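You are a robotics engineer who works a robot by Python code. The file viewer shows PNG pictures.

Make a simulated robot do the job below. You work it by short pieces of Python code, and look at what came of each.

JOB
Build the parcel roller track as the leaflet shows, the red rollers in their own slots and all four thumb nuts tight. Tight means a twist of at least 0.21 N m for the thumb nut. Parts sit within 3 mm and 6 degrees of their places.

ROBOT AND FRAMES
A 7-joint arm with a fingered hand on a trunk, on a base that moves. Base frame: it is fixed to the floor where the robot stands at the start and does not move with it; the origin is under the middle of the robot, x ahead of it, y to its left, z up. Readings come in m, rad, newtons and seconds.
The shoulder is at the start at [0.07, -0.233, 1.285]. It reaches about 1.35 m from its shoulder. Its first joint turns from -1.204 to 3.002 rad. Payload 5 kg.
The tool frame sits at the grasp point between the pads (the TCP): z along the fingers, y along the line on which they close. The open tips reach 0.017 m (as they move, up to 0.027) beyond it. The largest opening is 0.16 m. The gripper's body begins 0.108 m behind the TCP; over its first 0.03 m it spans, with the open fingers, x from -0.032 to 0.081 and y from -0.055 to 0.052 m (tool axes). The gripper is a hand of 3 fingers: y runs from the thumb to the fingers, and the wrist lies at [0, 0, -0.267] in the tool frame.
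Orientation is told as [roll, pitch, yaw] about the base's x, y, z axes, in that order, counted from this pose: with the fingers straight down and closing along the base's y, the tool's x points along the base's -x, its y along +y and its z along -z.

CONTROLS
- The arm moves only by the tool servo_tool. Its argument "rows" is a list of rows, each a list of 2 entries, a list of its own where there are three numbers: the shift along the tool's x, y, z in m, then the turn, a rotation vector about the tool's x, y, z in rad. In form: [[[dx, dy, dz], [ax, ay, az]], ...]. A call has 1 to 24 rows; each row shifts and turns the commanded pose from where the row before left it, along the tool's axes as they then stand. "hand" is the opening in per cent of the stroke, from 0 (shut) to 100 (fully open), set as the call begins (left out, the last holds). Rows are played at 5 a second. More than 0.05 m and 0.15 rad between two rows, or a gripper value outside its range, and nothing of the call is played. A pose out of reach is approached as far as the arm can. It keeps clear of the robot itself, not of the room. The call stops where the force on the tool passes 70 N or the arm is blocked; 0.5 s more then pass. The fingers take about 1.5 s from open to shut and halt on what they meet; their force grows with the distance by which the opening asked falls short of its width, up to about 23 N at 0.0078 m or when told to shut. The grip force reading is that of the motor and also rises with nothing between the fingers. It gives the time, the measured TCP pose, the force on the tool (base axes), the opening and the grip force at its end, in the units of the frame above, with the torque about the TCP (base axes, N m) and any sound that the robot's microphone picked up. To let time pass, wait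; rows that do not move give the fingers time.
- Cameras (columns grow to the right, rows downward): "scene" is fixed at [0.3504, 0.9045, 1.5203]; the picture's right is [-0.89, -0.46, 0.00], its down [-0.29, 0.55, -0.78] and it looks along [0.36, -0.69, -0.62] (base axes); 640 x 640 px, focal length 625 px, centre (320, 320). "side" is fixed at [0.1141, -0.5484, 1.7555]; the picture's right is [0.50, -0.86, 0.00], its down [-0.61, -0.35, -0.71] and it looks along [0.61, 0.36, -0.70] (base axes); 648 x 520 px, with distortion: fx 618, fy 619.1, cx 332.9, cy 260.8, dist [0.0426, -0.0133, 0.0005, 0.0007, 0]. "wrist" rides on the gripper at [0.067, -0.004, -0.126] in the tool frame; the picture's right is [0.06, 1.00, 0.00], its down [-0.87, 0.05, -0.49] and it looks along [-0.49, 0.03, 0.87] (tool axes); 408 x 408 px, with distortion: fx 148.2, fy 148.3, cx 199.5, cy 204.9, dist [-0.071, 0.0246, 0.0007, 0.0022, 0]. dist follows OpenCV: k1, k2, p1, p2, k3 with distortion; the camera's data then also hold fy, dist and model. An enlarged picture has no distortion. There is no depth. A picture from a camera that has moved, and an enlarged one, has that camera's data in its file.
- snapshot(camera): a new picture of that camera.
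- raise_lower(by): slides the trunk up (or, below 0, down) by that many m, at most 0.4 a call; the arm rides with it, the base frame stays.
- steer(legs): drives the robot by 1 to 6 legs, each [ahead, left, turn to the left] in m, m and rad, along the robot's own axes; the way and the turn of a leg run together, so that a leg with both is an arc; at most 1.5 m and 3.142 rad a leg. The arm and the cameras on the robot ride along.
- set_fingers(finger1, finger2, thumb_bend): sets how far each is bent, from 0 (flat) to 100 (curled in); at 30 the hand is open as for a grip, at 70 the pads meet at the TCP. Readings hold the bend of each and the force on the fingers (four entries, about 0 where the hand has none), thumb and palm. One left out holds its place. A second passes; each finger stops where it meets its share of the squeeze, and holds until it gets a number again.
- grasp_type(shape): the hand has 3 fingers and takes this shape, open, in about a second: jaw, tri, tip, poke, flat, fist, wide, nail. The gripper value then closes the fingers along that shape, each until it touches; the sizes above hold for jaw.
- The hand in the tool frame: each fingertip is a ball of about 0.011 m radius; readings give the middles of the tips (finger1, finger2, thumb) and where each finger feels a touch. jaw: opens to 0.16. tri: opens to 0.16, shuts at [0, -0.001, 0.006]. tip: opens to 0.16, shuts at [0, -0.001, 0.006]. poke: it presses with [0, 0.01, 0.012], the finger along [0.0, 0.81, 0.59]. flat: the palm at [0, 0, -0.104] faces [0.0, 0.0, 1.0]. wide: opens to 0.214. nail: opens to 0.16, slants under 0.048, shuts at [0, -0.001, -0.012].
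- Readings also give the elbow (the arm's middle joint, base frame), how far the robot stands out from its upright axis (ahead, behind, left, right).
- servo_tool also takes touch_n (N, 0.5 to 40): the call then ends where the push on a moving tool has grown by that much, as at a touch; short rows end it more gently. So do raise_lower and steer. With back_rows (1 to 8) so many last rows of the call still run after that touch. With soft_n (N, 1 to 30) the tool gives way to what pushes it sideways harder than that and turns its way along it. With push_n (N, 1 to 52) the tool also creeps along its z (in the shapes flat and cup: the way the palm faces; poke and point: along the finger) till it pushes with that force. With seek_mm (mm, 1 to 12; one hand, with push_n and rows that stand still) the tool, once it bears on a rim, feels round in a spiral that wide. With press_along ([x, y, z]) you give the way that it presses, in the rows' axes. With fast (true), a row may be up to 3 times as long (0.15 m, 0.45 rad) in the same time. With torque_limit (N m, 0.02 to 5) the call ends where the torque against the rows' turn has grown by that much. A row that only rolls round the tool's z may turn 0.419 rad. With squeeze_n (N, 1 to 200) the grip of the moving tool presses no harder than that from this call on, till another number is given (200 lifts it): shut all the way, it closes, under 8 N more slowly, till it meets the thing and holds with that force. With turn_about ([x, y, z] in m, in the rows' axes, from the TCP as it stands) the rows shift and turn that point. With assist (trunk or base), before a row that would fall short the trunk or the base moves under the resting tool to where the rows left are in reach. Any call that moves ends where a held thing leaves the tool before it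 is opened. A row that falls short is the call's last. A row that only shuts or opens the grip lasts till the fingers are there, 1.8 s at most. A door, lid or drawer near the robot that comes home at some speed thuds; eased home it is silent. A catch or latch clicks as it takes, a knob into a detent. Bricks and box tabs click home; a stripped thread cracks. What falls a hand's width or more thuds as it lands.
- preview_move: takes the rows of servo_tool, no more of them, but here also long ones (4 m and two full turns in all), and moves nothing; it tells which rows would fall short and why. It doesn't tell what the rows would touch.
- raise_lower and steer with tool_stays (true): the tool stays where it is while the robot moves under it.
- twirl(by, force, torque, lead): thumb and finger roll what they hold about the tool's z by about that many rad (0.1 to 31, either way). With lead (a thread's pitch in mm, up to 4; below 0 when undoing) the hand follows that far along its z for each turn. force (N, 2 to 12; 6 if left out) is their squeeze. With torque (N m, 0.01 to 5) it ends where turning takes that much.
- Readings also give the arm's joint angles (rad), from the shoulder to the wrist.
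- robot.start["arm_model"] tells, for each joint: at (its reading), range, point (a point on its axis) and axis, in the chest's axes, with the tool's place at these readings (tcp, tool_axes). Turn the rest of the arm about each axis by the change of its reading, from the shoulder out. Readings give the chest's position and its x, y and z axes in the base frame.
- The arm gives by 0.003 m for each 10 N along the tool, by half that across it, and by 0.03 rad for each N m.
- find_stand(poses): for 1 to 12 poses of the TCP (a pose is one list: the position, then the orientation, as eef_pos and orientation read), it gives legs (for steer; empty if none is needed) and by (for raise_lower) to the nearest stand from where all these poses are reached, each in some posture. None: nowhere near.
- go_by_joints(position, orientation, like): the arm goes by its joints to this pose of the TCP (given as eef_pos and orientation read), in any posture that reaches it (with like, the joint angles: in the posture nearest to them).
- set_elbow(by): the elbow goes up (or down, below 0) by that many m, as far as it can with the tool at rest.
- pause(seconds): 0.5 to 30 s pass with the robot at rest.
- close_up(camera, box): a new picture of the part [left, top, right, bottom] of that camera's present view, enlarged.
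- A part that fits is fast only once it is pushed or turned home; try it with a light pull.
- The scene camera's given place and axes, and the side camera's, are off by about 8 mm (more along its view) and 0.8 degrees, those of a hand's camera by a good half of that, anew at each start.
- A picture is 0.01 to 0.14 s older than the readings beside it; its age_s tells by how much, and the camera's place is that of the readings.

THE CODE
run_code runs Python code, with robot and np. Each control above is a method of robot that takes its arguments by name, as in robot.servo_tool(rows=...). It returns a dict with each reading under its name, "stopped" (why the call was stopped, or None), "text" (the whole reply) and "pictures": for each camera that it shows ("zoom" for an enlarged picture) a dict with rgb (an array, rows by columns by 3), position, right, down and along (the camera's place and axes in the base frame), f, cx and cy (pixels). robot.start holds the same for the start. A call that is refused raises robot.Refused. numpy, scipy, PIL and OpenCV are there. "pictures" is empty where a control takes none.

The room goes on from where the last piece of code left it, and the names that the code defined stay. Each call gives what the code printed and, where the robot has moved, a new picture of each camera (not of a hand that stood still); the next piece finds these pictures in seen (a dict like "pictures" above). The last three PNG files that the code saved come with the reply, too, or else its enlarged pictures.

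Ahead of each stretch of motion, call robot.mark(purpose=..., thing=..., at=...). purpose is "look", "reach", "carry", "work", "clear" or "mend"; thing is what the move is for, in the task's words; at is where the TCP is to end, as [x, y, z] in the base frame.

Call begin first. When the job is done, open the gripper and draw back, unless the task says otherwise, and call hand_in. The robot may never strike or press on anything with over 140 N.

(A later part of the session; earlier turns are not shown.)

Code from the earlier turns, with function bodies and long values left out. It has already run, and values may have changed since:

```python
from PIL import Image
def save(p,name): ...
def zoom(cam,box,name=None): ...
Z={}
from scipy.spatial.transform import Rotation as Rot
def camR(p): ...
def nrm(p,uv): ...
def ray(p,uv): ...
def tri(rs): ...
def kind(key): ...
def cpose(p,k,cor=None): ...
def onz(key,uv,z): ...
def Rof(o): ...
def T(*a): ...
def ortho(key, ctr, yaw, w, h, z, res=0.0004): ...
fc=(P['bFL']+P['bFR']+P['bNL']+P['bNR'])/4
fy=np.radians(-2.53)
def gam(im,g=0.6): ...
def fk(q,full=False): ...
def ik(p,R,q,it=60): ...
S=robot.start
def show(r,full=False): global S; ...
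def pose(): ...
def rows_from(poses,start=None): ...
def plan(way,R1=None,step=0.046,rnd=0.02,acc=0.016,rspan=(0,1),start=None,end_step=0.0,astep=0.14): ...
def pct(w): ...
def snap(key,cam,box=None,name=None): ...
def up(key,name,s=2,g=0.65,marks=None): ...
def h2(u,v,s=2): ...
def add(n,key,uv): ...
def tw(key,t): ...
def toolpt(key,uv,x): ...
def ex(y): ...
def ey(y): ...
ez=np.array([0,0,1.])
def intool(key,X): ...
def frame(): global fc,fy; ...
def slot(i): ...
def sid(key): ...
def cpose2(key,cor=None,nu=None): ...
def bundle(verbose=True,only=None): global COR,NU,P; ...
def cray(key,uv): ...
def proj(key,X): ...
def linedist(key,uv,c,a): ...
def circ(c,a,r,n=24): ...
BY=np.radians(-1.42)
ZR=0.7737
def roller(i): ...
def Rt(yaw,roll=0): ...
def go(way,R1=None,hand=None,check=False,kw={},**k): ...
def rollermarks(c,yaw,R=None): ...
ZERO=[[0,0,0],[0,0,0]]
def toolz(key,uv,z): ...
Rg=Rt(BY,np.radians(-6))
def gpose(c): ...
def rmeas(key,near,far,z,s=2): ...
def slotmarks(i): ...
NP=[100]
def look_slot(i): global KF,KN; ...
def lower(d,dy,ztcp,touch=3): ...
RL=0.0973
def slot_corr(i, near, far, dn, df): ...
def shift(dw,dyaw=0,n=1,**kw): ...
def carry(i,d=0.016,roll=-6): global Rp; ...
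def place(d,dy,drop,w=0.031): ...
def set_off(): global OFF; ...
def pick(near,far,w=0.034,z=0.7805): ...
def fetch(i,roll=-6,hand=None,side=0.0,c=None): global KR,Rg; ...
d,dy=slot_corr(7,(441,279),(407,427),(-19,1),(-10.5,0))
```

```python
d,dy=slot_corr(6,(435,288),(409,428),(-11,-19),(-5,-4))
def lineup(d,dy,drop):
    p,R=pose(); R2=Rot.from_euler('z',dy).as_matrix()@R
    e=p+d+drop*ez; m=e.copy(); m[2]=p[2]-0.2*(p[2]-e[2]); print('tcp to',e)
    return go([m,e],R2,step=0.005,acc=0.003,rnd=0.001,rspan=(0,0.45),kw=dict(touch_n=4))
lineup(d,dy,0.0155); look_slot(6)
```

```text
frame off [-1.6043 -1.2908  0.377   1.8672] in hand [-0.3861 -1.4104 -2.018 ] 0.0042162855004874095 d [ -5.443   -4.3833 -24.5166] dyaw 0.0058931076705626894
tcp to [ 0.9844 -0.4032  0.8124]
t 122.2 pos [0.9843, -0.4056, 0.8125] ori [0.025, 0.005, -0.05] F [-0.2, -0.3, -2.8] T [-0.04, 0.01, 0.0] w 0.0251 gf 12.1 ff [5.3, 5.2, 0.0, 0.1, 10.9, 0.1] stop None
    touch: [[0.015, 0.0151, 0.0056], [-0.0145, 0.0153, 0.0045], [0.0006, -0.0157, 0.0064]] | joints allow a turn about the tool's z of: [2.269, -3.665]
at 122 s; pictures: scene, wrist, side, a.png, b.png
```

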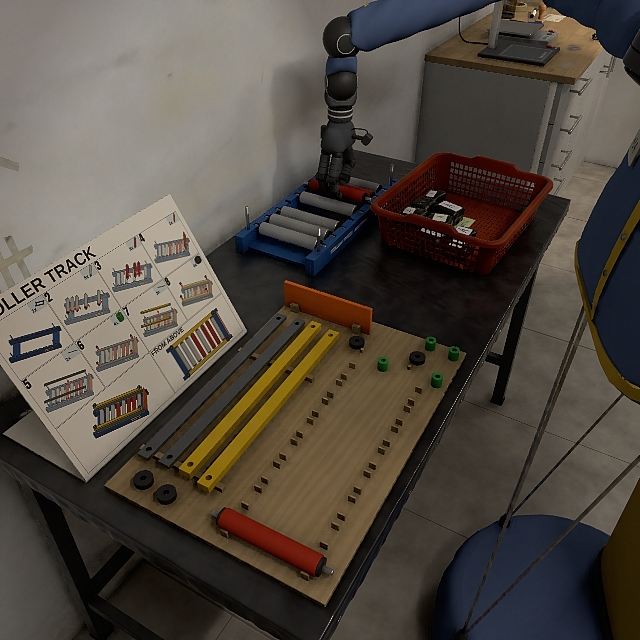

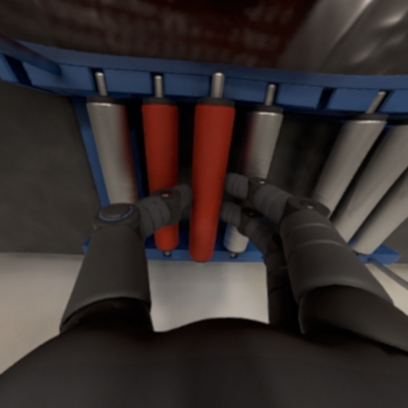

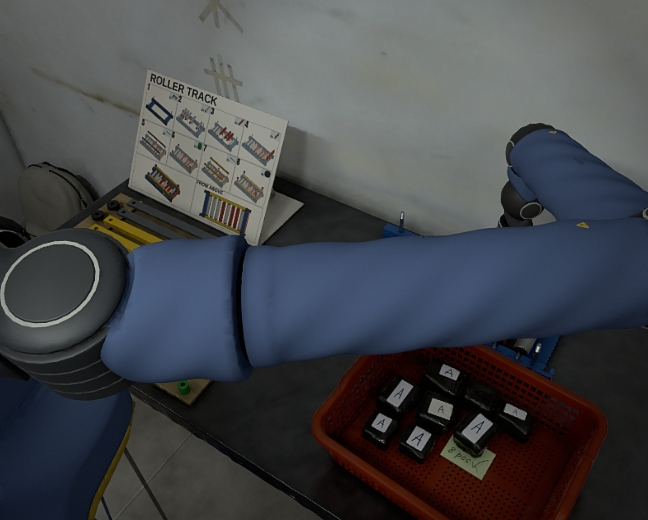

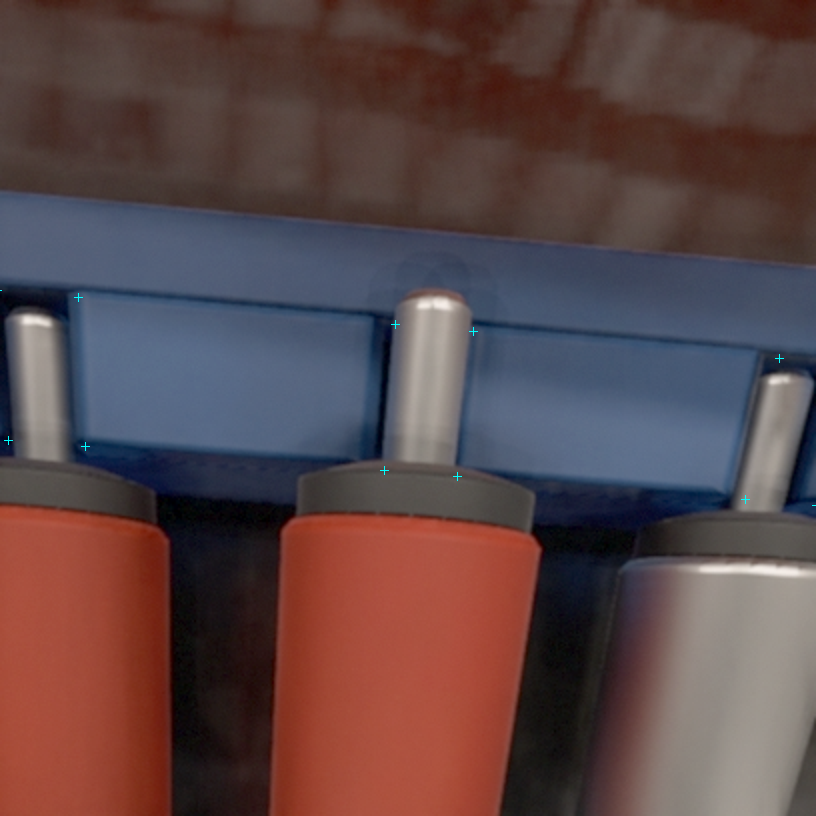

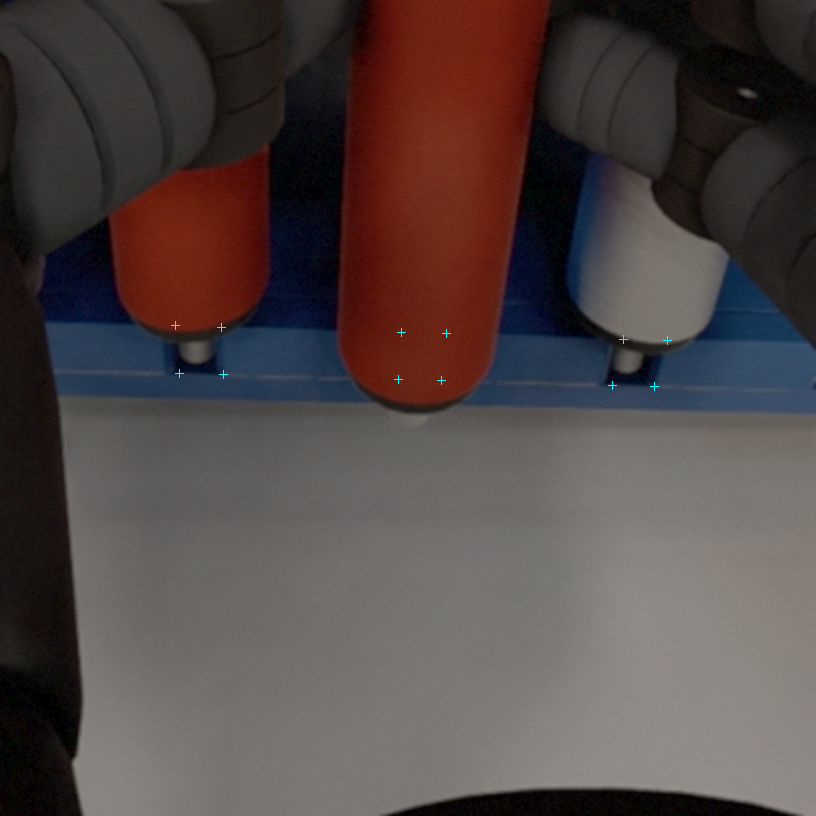

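```python
d,dy=slot_corr(6,(435,289),(409,428),(-12,-8),(-4.5,0))
def release(w=0.031):
    show(robot.servo_tool(rows=[ZERO],hand=pct(w)))
    NP[0]+=1; a='wa%d'%NP[0]; b='wb%d'%NP[0]
    snap(a,'wrist',[155,30,275,150]); snap(b,'wrist',[140,200,260,320])
    Image.fromarray(gam(np.hstack([Z[a]['rgb'],Z[b]['rgb']]))).save('c.png')
if np.abs(d[:2]).max()<0.001 and abs(dy)<0.012: release(0.0305)
```

```text
frame off [-0.557  -1.2462  0.4671  2.7136] in hand [-0.7056  0.1861 -1.5404] 0.0037047900148358104 d [  0.707    0.8712 -15.0875] dyaw 0.00725106509551938
t 123.3 pos [0.9843, -0.4053, 0.8126] ori [0.024, 0.003, -0.05] F [-0.6, 1.5, 2.1] T [-0.03, -0.01, 0.02] w 0.0293 gf 0.2 ff [0.1, 0.0, 0.0, 0.0, 2.5, 0.0] stop None
    mean force: [0.12, 1.42, 0.46] | touch: [-, -, [-0.0005, -0.0341, 0.012]] | joints allow a turn about the tool's z of: [2.269, -3.665]
at 123 s; pictures: scene, wrist, side, c.png
```

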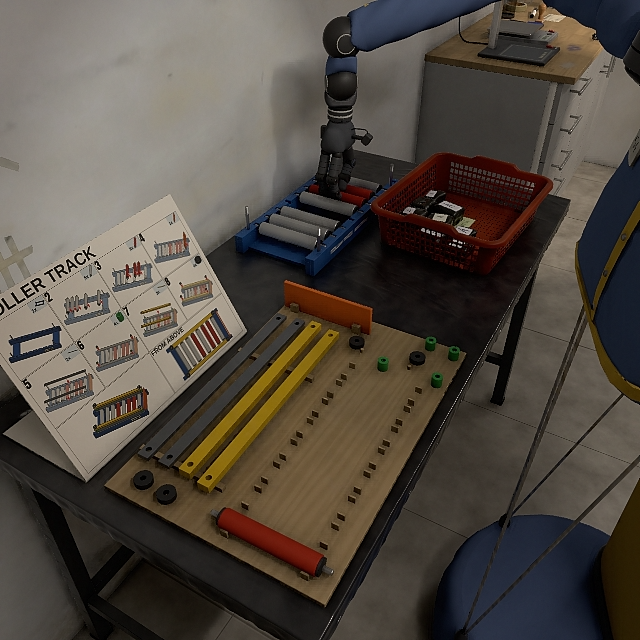

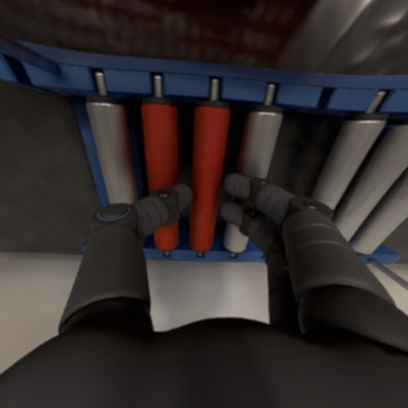

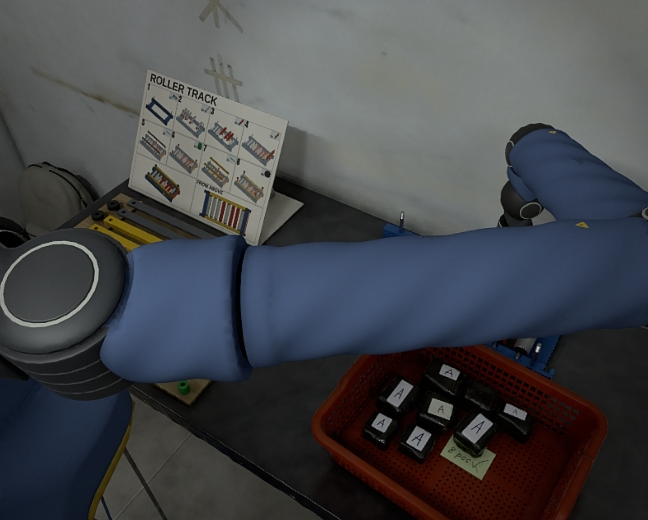

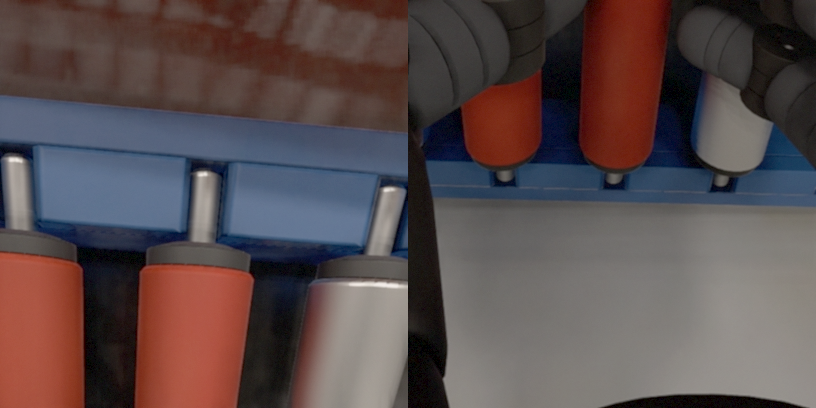

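```python
fetch(1,c=roller(1)+np.array([0,0.0,0]))
```

```text
t 128.4 pos [0.6246, 0.5201, 0.7952] ori [-0.104, -0.001, -0.022] F [0.6, -0.2, 0.3] T [0.03, 0.0, -0.02] w 0.029 gf 0.0 ff [0.0, 0.0, 0.1, 0.0, 0.0, 0.0] stop None
    joints allow a turn about the tool's z of: [0.873, -5.236]
aim [0.6292 0.5215 0.8005]
at 128 s; pictures: scene, wrist, side, a.png
```

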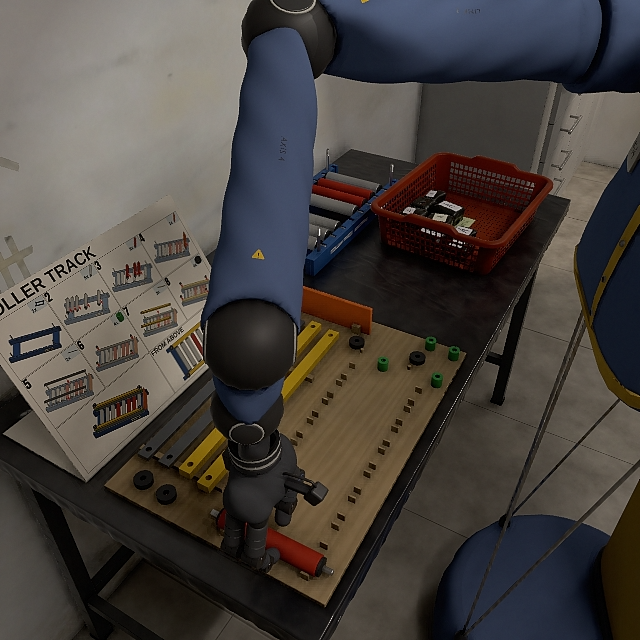

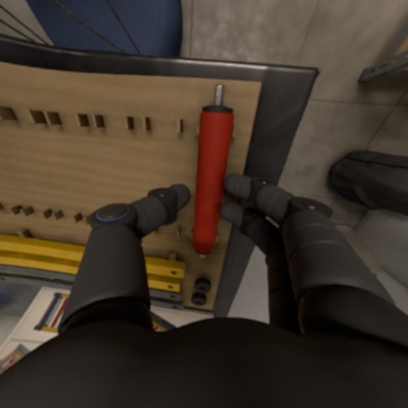

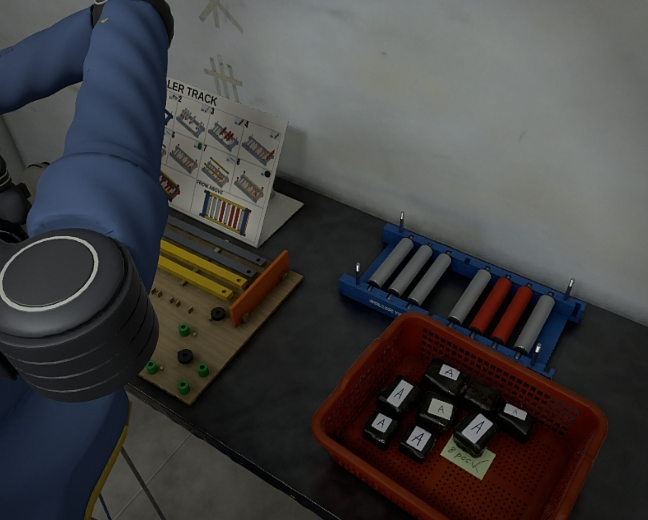

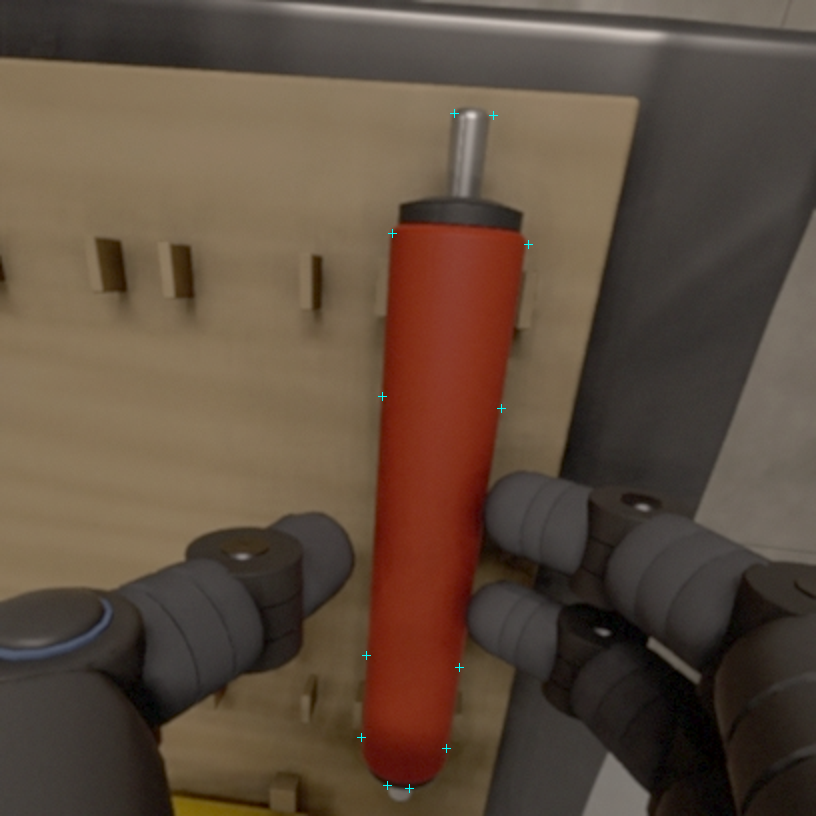

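```python
snap('w_nn','wrist',[135,240,235,330])
def pick(near,far,w=0.034,z=0.7805,aT=0.026,sethand=False):
    n=onz(KR,h2(*near),ZR+0.002); f=onz(KR,h2(*far),ZR+0.003); yw=np.arctan2(*(f-n)[[1,0]]); c=n+ex(yw)*RL; c[2]=ZR
    print('c',c,np.degrees(yw),np.linalg.norm((f-n)[:2]))
    g=c-aT*ey(BY)-Rg@np.array([0,-(w+0.0215)/2-0.0007,0.0047]); g[2]=z
    go([g+0.012*ez,g],Rg,step=0.007,acc=0.0035,rnd=0.002,hand=pct(w) if sethand else None)
    r=show(robot.servo_tool(rows=[ZERO,ZERO],hand=0,squeeze_n=12))
    if r['finger forces'][4]<8: r=show(robot.servo_tool(rows=[ZERO,ZERO]))
    ff=r['finger forces']; ok=ff[4]>8 and ff[0]+ff[1]>8
    print('grip ok',ok); set_off(); return ok
if pick((472,108),(399,802),w=0.036,aT=0.029,z=0.7808,sethand=True): carry(4,d=0.025,roll=0); look_slot(4)
```

```text
c [0.6294 0.5199 0.7737] -1.0322445712267008 0.19819306927698346
t 129.7 pos [0.6316, 0.5195, 0.7812] ori [-0.104, -0.001, -0.022] F [0.0, 0.8, 0.2] T [-0.01, -0.01, 0.0] w 0.0347 gf 0.1 ff [0.0, 0.1, 0.0, 0.1, 0.0, 0.0] stop None
    joints allow a turn about the tool's z of: [0.873, -5.236]
t 131.0 pos [0.6315, 0.52, 0.7811] ori [-0.103, -0.001, -0.022] F [0.6, 1.9, -1.1] T [0.08, 0.03, -0.02] w 0.0234 gf 12.0 ff [6.2, 6.2, 0.1, 0.0, 10.8, 0.0] stop None
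    mean force: [0.12, 0.63, 0.31] | touch: [[0.0153, 0.016, 0.0077], [-0.0152, 0.0157, 0.0069], [0.0001, -0.0133, 0.0063]] | joints allow a turn about the tool's z of: [0.873, -5.236]
grip ok True
OFF [0.     0.0007 0.0065]
t 136.0 pos [0.9908, -0.315, 0.8279] ori [-0.005, 0.002, -0.053] F [0.1, 0.1, -2.9] T [0.02, 0.01, -0.03] w 0.0228 gf 11.6 ff [5.8, 5.9, 0.0, 0.0, 11.6, 0.1] stop None
    touch: [[0.0148, 0.0164, 0.0073], [-0.0153, 0.0161, 0.0071], [0.0004, -0.0141, 0.0065]] | joints allow a turn about the tool's z of: [2.094, -3.84]
aim [ 0.991  -0.3127  0.8235] [1.904, 1.201, -2.246, 1.756, -1.199, 0.044, 0.881]
at 136 s; pictures: scene, wrist, side, a.png, b.png
```

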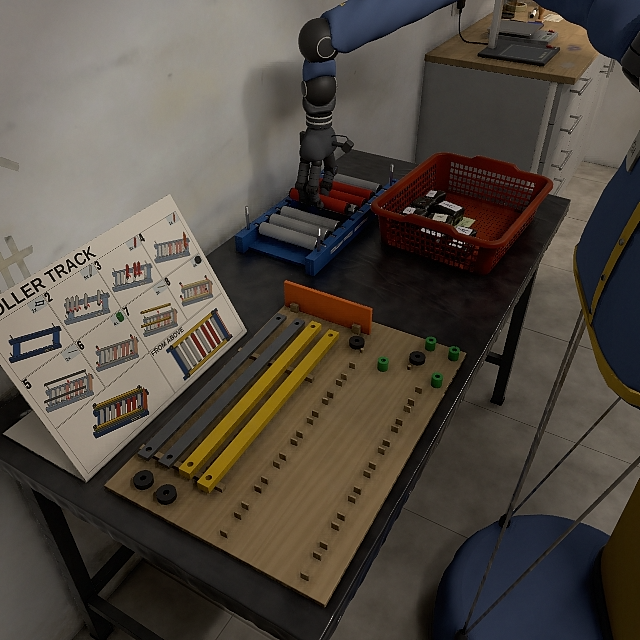

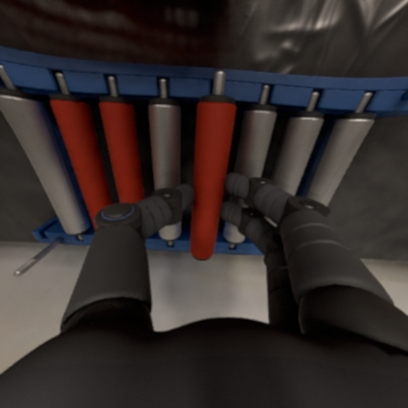

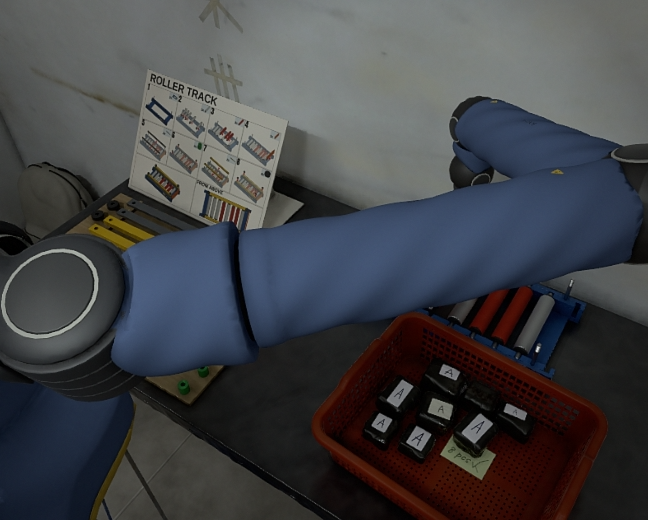

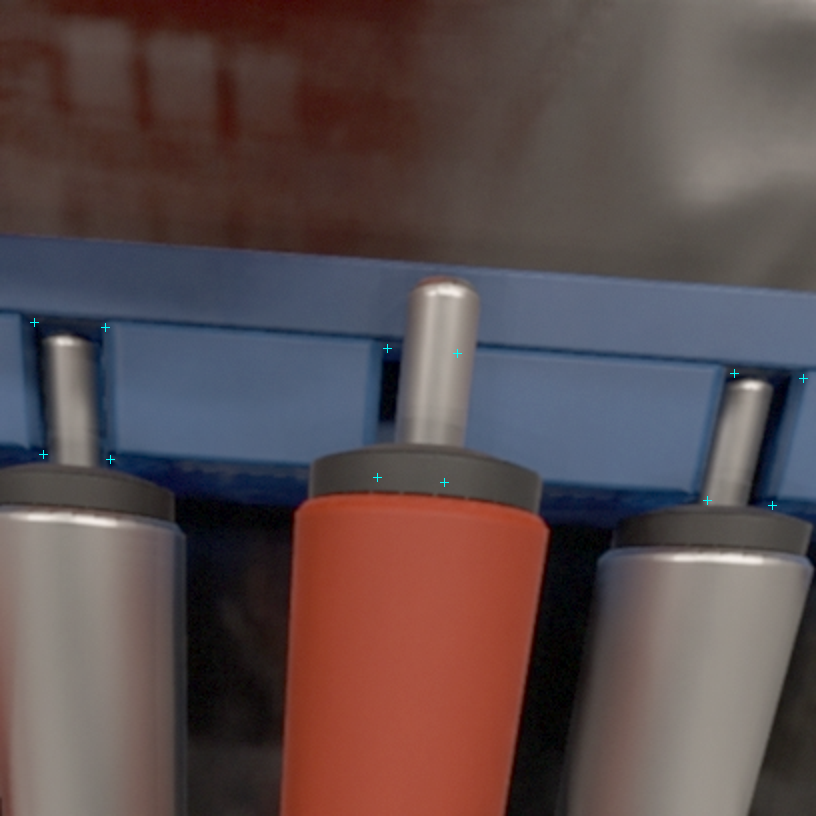

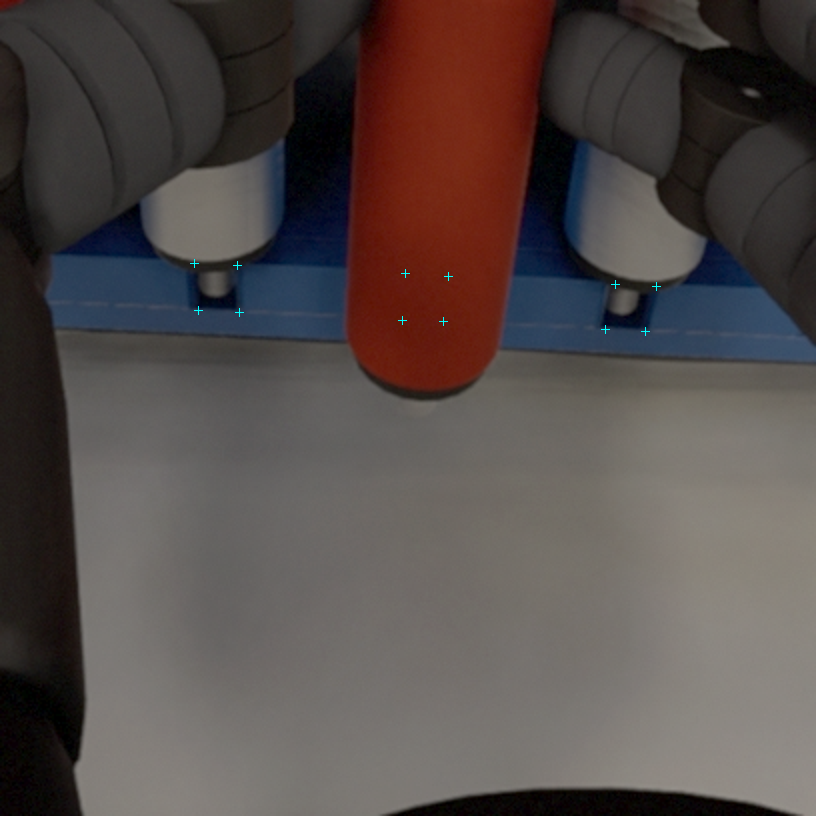

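```python
d,dy=slot_corr(4,(445,276),(417,414),(-5,-9),(-3,-2.5))
ok=place(d,dy,0.0135,w=0.0305)
```

```text
frame off [-0.8699 -0.7113  0.111   0.1629] in hand [2.3328 1.5892 0.234 ] 0.004907035702594566 d [  0.6229  -0.0051 -29.0729] dyaw 0.006498046335743985
tcp to [ 0.9914 -0.315   0.8123]
t 137.9 pos [0.9894, -0.3135, 0.8127] ori [-0.005, 0.002, -0.053] F [0.6, -0.4, -2.4] T [0.0, -0.03, 0.02] w 0.0228 gf 11.8 ff [5.9, 5.9, 0.0, 0.0, 11.5, 0.0] stop None
    touch: [[0.0148, 0.0169, 0.0067], [-0.0158, 0.0162, 0.0072], [0.0002, -0.0138, 0.0071]] | joints allow a turn about the tool's z of: [2.094, -3.84]
t 139.2 pos [0.9914, -0.3143, 0.8126] ori [-0.005, 0.002, -0.053] F [0.5, 1.3, 1.4] T [-0.02, -0.01, 0.0] w 0.0303 gf 0.1 ff [0.0, 0.1, 0.0, 0.0, 2.0, 0.1] stop None
    mean force: [0.15, 0.47, -0.42] | touch: [-, -, [0.0007, -0.0339, 0.0133]] | joints allow a turn about the tool's z of: [2.094, -3.84]
at 139 s; pictures: scene, wrist, side, c.png
```

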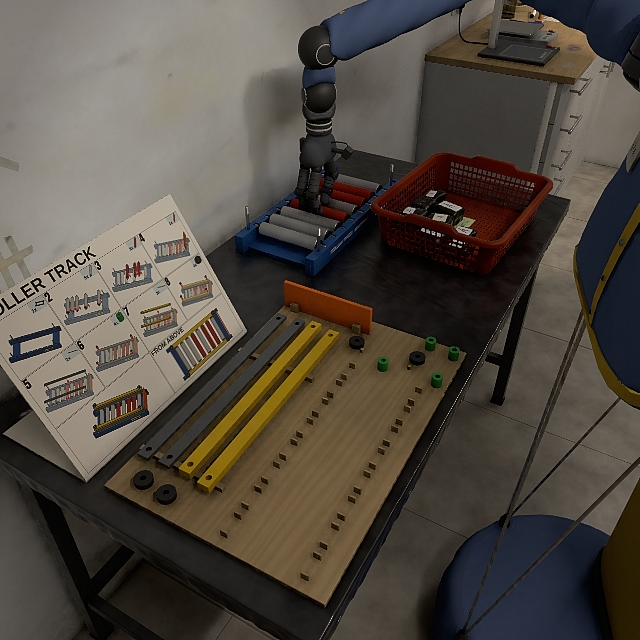

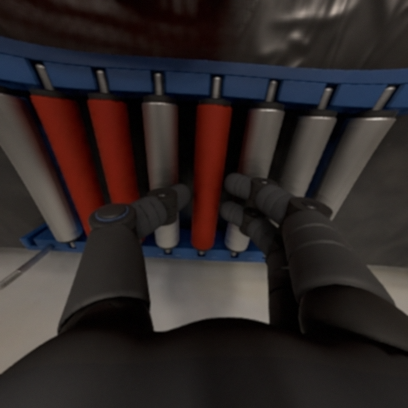

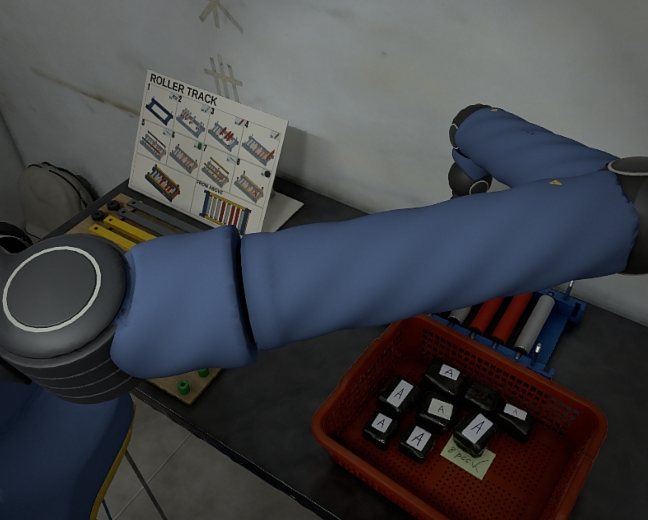

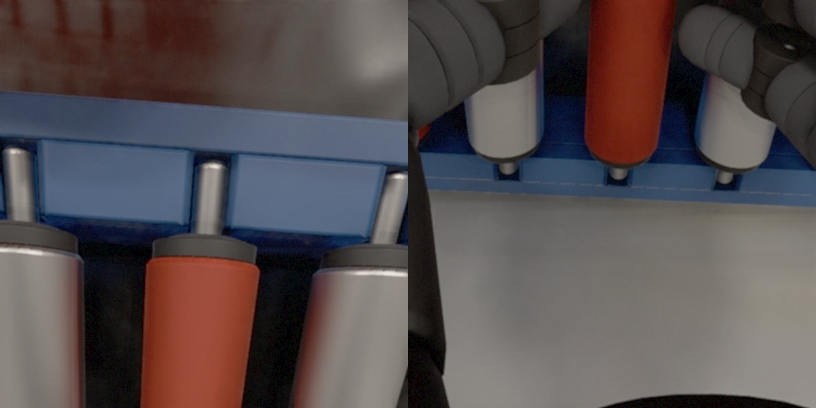

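```python
print('plate',[onz('sd_P4',uv,0.8216) for uv in [(183,371),(199,378),(487,54),(502,61)]])
print('groove',[ (lambda x:np.array([(x-fc)@ex(fy),(x-fc)@ey(fy)]))(onz('sd_B',uv,0.7966)) for uv in [(423,146),(450,156),(411,165),(440,177)]])
pc=(P['pF']+P['pN'])/2; PY=np.arctan2(*(P['pF']-P['pN'])[[1,0]]); g=pc.copy(); g[2]=0.815; print(g,np.degrees(PY))
THING='orange stop plate'
robot.mark(purpose='reach',thing=THING,at=g.tolist())
p=pose()[0]; ent=fc+ey(fy)*0.22
go([[p[0],p[1],0.875],[ent[0]-0.01,ent[1],0.885],[g[0],g[1],0.875],g+0.006*ez],Rt(PY),step=0.06,acc=0.012,rnd=0.016,rspan=(0.1,0.8),check=True)
snap('wp1','wrist',[105,50,325,270]); up('wp1','a.png',2,marks=[P['pF'],P['pN']])
```

```text
plate [array([0.6962, 0.0367, 0.8216]), array([0.6965, 0.0297, 0.8216]), array([0.8885, 0.0322, 0.8216]), array([0.8881, 0.0249, 0.8216])]
groove [array([ 0.0971, -0.2107]), array([ 0.0978, -0.2227]), array([ 0.0832, -0.2096]), array([ 0.0832, -0.2227])]
[0.7921 0.0309 0.815 ] -1.3894035113974372
t 142.2 pos [0.7905, 0.0309, 0.8219] ori [-0.001, -0.004, -0.025] F [-0.2, 0.7, -0.2] T [-0.04, 0.0, 0.03] w 0.0292 gf 0.1 ff [0.0, 0.1, 0.0, 0.0, 0.1, 0.0] stop None
    joints allow a turn about the tool's z of: [1.222, -4.712]
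at 142 s; pictures: scene, wrist, side, a.png
```

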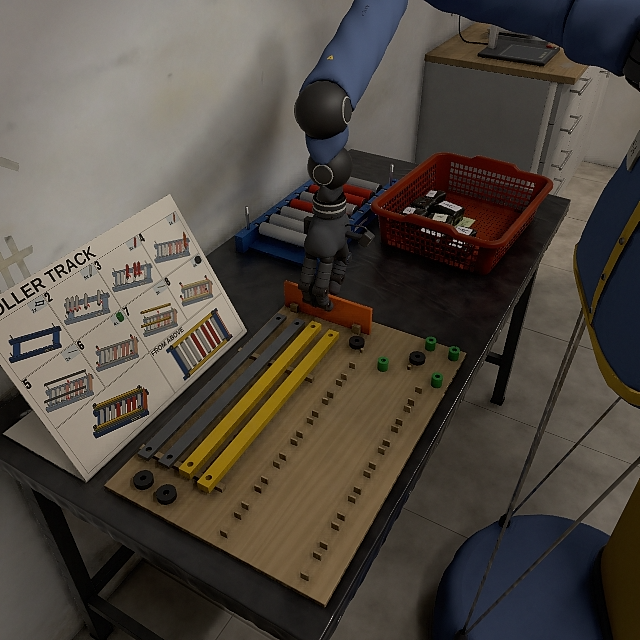

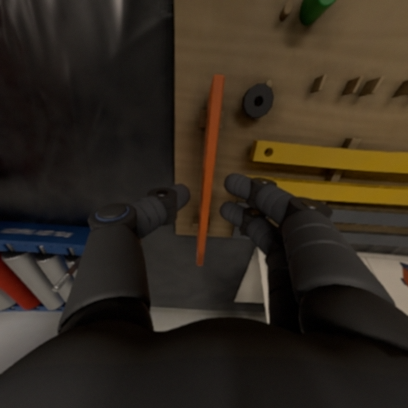

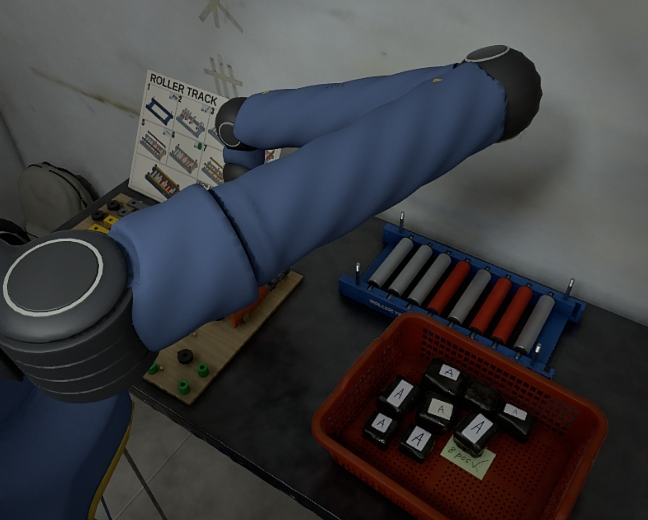

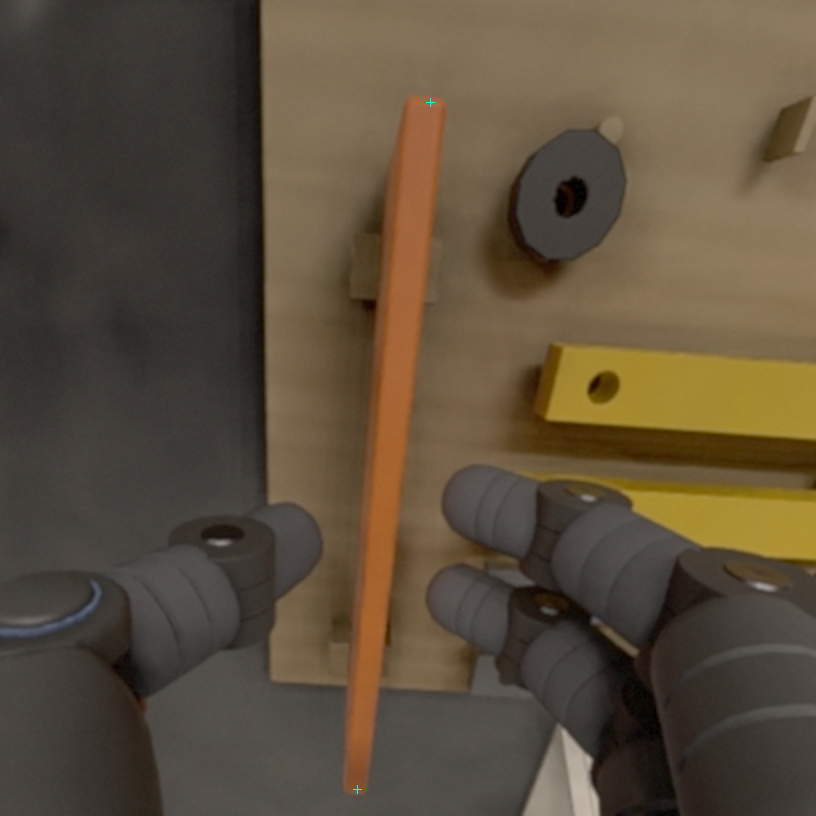

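```python
snap('w_n3','wrist',[222,68,292,138]); snap('w_y2','wrist',[240,125,310,195])
n=onz('wp1',h2(426,97),0.8212); f=onz('wp1',h2(356,795),0.8212); c=(n+f)/2; print(c,np.linalg.norm(n-f),np.degrees(np.arctan2(*(f-n)[[1,0]])))
g=c+0.0005*ey(PY); g[2]=0.815
go([g],Rt(PY),step=0.004,acc=0.003)
r=show(robot.servo_tool(rows=[ZERO,ZERO],hand=0,squeeze_n=14)); print(S['fingertips'])
if r['finger forces'][4]<9: r=show(robot.servo_tool(rows=[ZERO,ZERO]))
snap('wp2n','wrist',[165,35,265,135]);snap('wp2f','wrist',[150,215,250,315])
GR=fc+ey(fy)*(-0.2163)
e=GR.copy(); e[2]=0.864; p=pose()[0]
way=[[p[0],p[1],0.90],[0.93,-0.06,0.935],[0.985,-0.2,0.935],[e[0],e[1],0.935],e]
rows=rows_from(plan(way,Rt(fy),step=0.05,acc=0.012,rnd=0.012,rspan=(0.1,0.8))); print(len(rows),robot.preview_move(rows=rows)['text'])
```

```text
[0.7936 0.0304 0.8212] 0.19598639938911994 -1.1998052087893747
t 143.1 pos [0.7929, 0.032, 0.8137] ori [0.0, -0.004, -0.025] F [-0.5, 0.7, 0.2] T [0.03, -0.02, -0.02] w 0.0292 gf 0.0 ff [0.1, 0.0, 0.0, 0.0, 0.0, 0.0] stop None
    joints allow a turn about the tool's z of: [1.222, -4.712]
t 144.9 pos [0.793, 0.032, 0.8137] ori [0.0, -0.006, -0.023] F [-0.3, 0.1, -0.4] T [-0.01, 0.02, 0.02] w 0.0032 gf 14.2 ff [6.1, 6.8, 0.0, 0.0, 12.8, 0.1] stop None
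    mean force: [-0.03, -0.03, -0.12] | touch: [[0.0151, 0.0041, 0.0061], [-0.0148, 0.0039, 0.0063], [0.0002, -0.0034, 0.0049]] | joints allow a turn about the tool's z of: [1.222, -4.712]
[[0.0155, 0.012, 0.0061], [-0.0151, 0.0117, 0.0077], [0.0003, -0.0127, 0.0049]]
20 every row is in reach
fingertips at the last pose, as now bent (base frame): [[0.967, -0.539, 0.857], [0.997, -0.54, 0.856], [0.981, -0.564, 0.858]]
at 145 s; pictures: scene, wrist, side, 248_zoom.png, 251_zoom.png, 252_zoom.png
```

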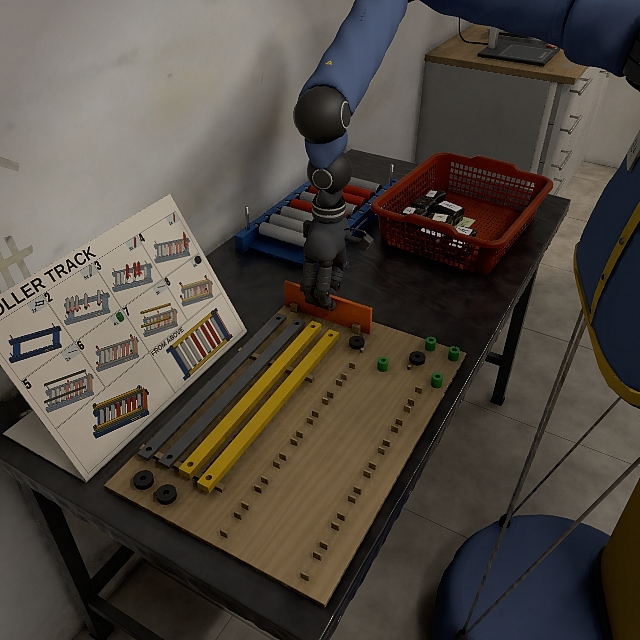

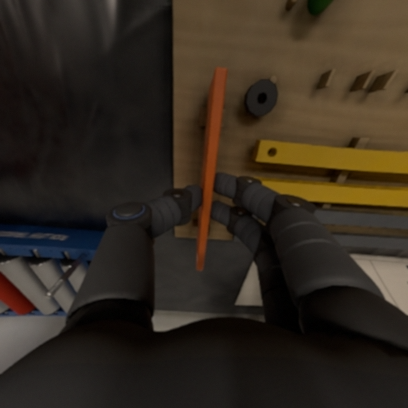

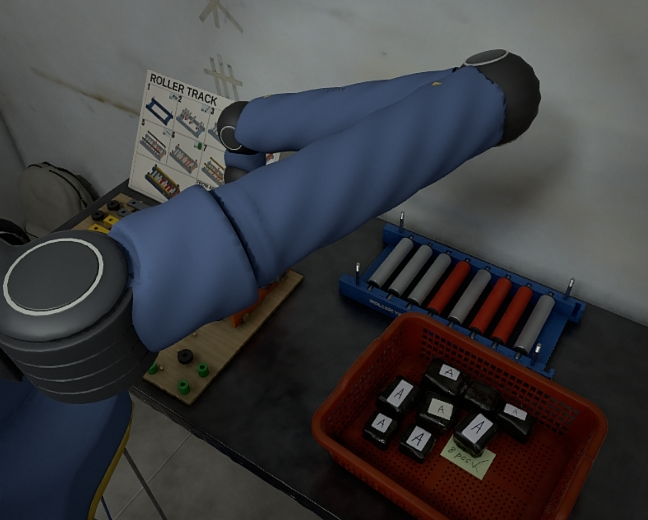

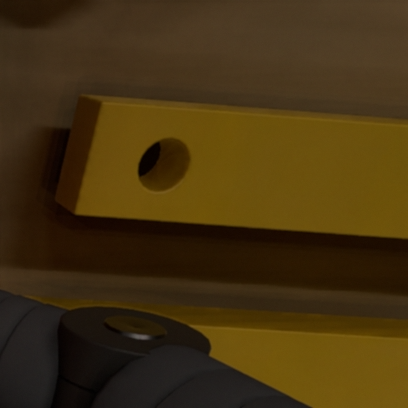

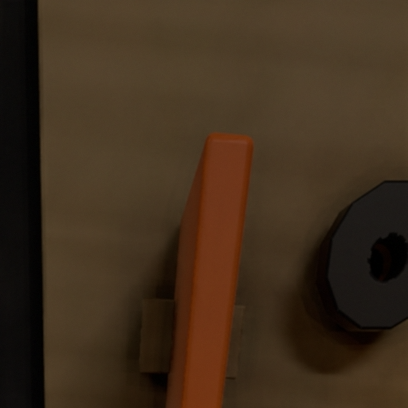

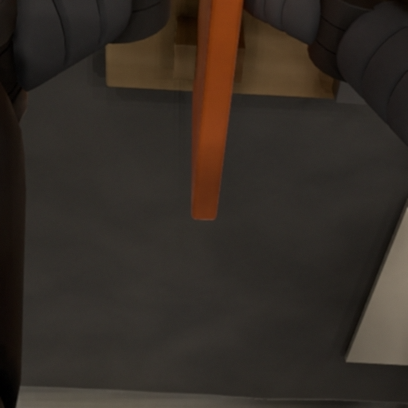

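```python
robot.mark(purpose='carry',thing=THING,at=[GR[0],GR[1],0.816])
show(robot.servo_tool(rows=rows)); print(e,S['joint angles'])
def gmarks(): return [GR+ex(fy)*a+ey(fy)*b for a in(-0.0984,-0.0846,0.0846,0.0984) for b in(-0.0046,0.0046)]
snap('wp3n','wrist',[165,50,265,150]);snap('wp3f','wrist',[150,190,250,290]); up('wp3n','a.png',2,marks=gmarks()+[P['bNR']]); up('wp3f','b.png',2,marks=gmarks()+[P['bFR']])
snap('sc_p3','scene',[310,120,417,227]); up('sc_p3','c.png',1,marks=gmarks())
```

```text
t 149.9 pos [0.9813, -0.551, 0.8609] ori [-0.004, 0.005, -0.037] F [0.1, 0.5, -1.7] T [-0.04, 0.03, 0.01] w 0.0032 gf 13.7 ff [6.3, 6.5, 0.0, 0.0, 12.8, 0.1] stop None
    touch: [[0.015, 0.0038, 0.0059], [-0.0162, 0.0044, 0.0061], [0.0001, -0.0037, 0.0052]] | joints allow a turn about the tool's z of: [2.618, -3.316]
[ 0.9801 -0.551   0.864 ] [1.986, 1.443, -2.227, 1.504, -1.335, 0.059, 0.394]
at 150 s; pictures: scene, wrist, side, a.png, b.png, c.png
```

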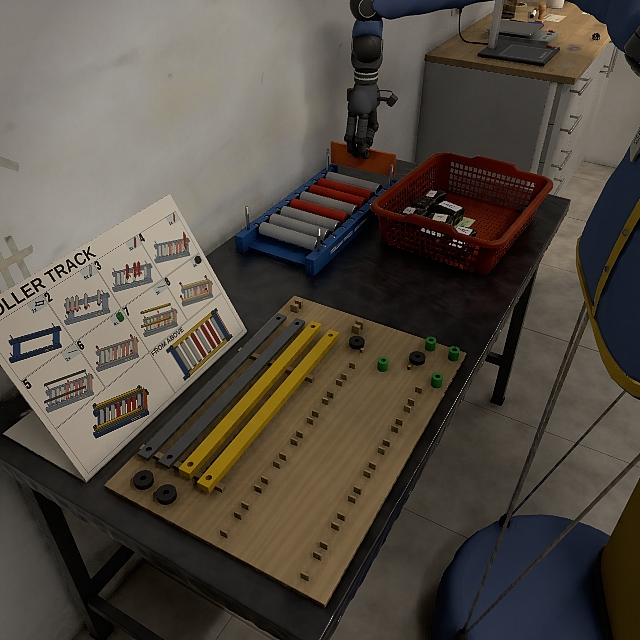

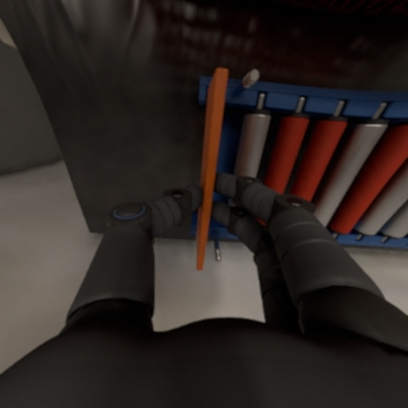

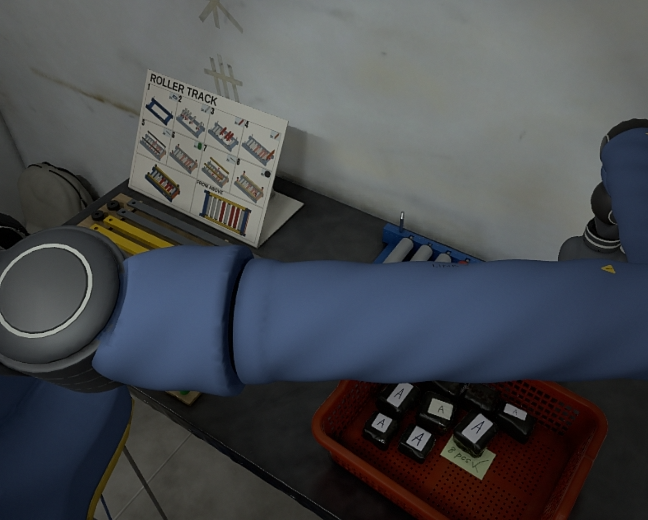

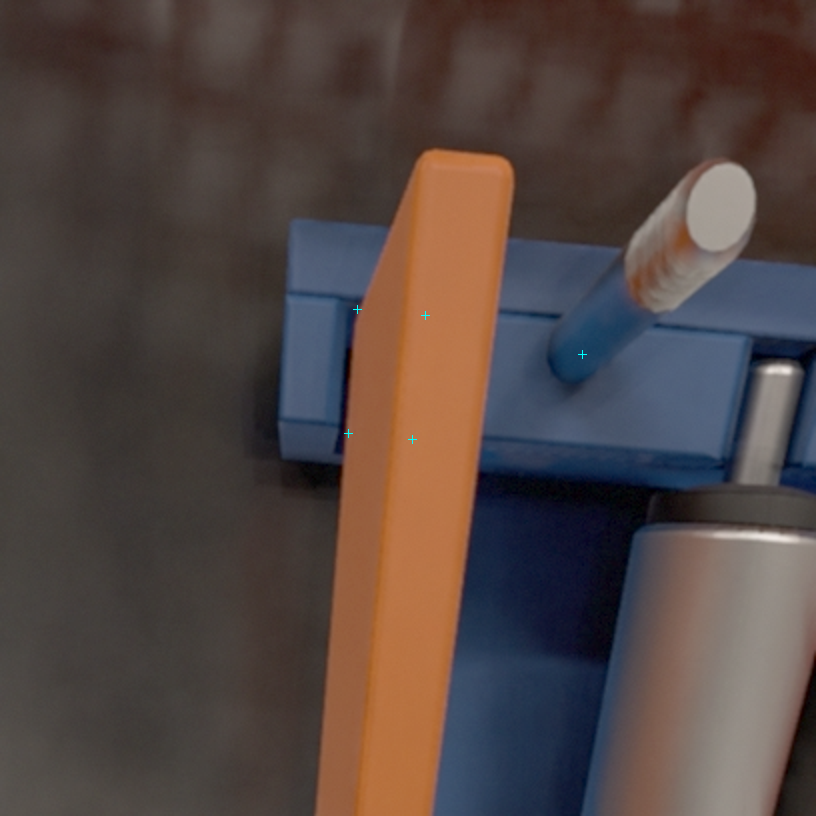

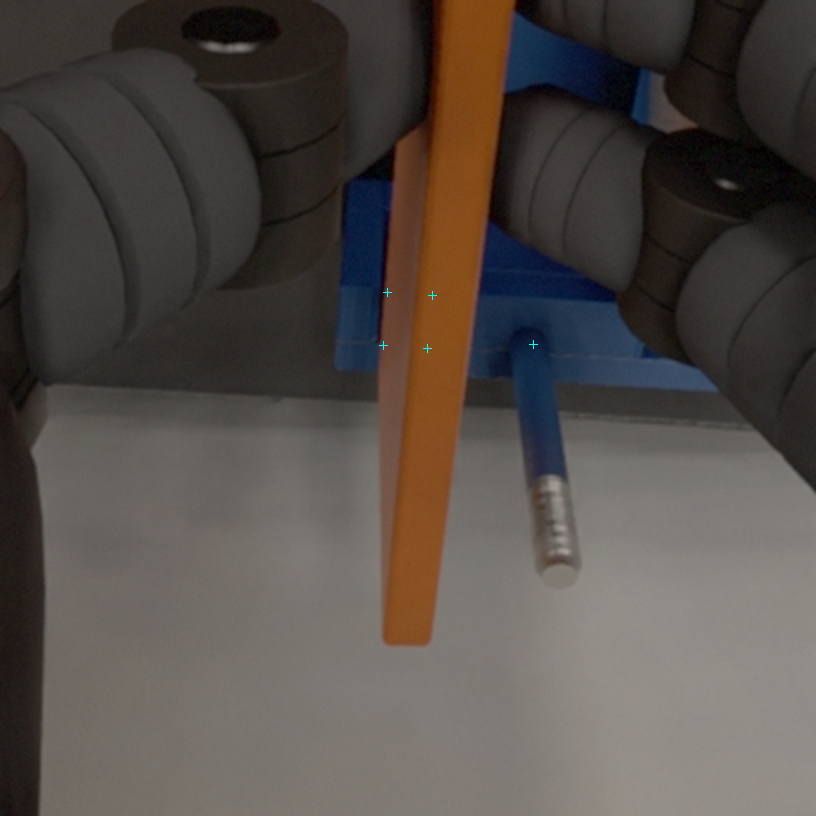

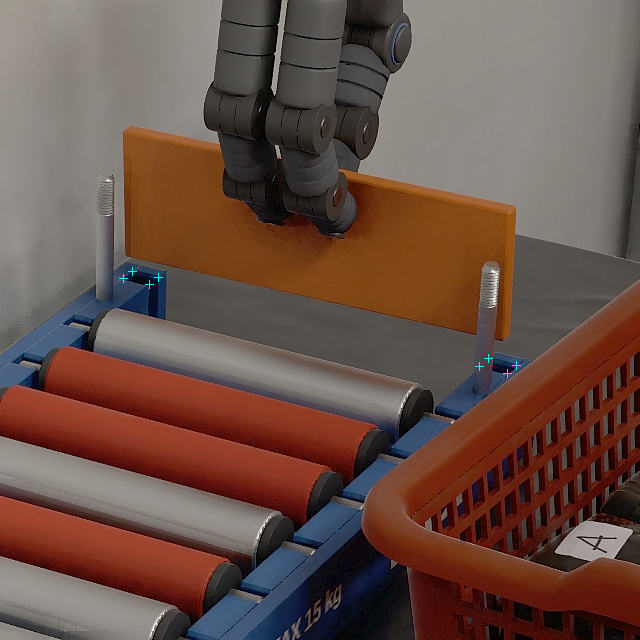

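```python
def ff_(x): return np.round(np.array([(x-fc)@ex(fy),(x-fc)@ey(fy),x[2]])*1000,1)
zb=0.8062
print('near plate bottom -y',ff_(onz('wp3n',h2(357,318),zb)),'groove -y',ff_(onz('wp3n',h2(353,301),0.7952)),ff_(onz('wp3n',h2(338,297),0.7966)),'rail end',ff_(onz('wp3n',h2(287,293),0.7966)))
print('near plate top',ff_(onz('wp3n',h2(418,150),zb+0.0625)),ff_(onz('wp3n',h2(515,157),zb+0.0625)),'stud top',ff_(onz('wp3n',h2(721,207),0.8558)),ff_(P['tNR']))
print('far plate bottom -y',ff_(onz('wp3f',h2(378,380),zb)),'groove -y',ff_(onz('wp3f',h2(378,343),0.7952)),'rail end',ff_(onz('wp3f',h2(337,340),0.7966)))
print('far plate top',ff_(onz('wp3f',h2(383,645),zb+0.0625)),ff_(onz('wp3f',h2(431,646),zb+0.0625)),'stud top',ff_(onz('wp3f',h2(559,575),0.8558)),ff_(P['tFR']))
def ony(key,uv,y):
    o,d=cray(key,uv); return o+d*(y-(o-fc)@ey(fy))/(d@ey(fy))
print('scene',[ff_(ony('sc_p3',uv,-0.2125)) for uv in [(126,257),(503,340),(124,132),(506,213)]])
```

```text
near plate bottom -y [ -95.6 -221.1  806.2] groove -y [ -99.5 -221.5  795.2] [ -99.5 -223.6  796.6] rail end [ -99.4 -230.5  796.6]
near plate top [ -94.8 -219.   868.7] [ -94.9 -211.2  868.7] stud top [ -96.5 -190.5  855.8] [ -95.8 -189.7  855.8]
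far plate bottom -y [  99.5 -221.6  806.2] groove -y [  99.  -222.   795.2] rail end [  97.7 -230.6  796.6]
far plate top [  97.8 -219.2  868.7] [  97.5 -211.8  868.7] stud top [  95.2 -190.8  855.8] [  95.8 -189.8  855.7]
scene [array([  97.3, -212.5,  806.9]), array([ -94.8, -212.5,  811.1]), array([  99.4, -212.5,  867. ]), array([ -91.3, -212.5,  869.9])]
at 150 s; pictures: none, as the robot has not moved
```

```python
p,R=pose(); R2=Rot.from_rotvec(0.02*ex(fy)-0.012*ey(fy)).as_matrix()@R
q=p-0.0023*ex(fy)-0.0007*ey(fy)
go([q-0.003*ez,q-0.05*ez],R2,step=0.005,acc=0.0025,rnd=0.001,rspan=(0,0.1),kw=dict(touch_n=5))
snap('wp4n','wrist',[165,40,265,140]); snap('sc_p4','scene',[310,120,417,227]); up('wp4n','a.png',1); up('sc_p4','b.png',1)
```

```text
t 152.8 pos [0.9799, -0.5521, 0.8201] ori [0.022, -0.005, -0.037] F [0.5, -0.3, -1.4] T [0.02, 0.03, 0.05] w 0.0031 gf 13.9 ff [5.8, 7.5, 0.0, 0.1, 13.4, 0.0] stop stopped in row 12: the force on the tool changed by as much as was asked; the commanded pose now lies on the row's line, as far along as the tool got
    touch: [[0.0152, 0.0031, 0.0053], [-0.0152, 0.0041, 0.0061], [-0.0003, -0.0039, 0.0052]] | joints allow a turn about the tool's z of: [2.618, -3.316] | stopped in row 12: the force on the tool changed by as much as was asked; the commanded pose now lies on the row's line, as far along as the tool got
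at 153 s; pictures: scene, wrist, side, a.png, b.png
```

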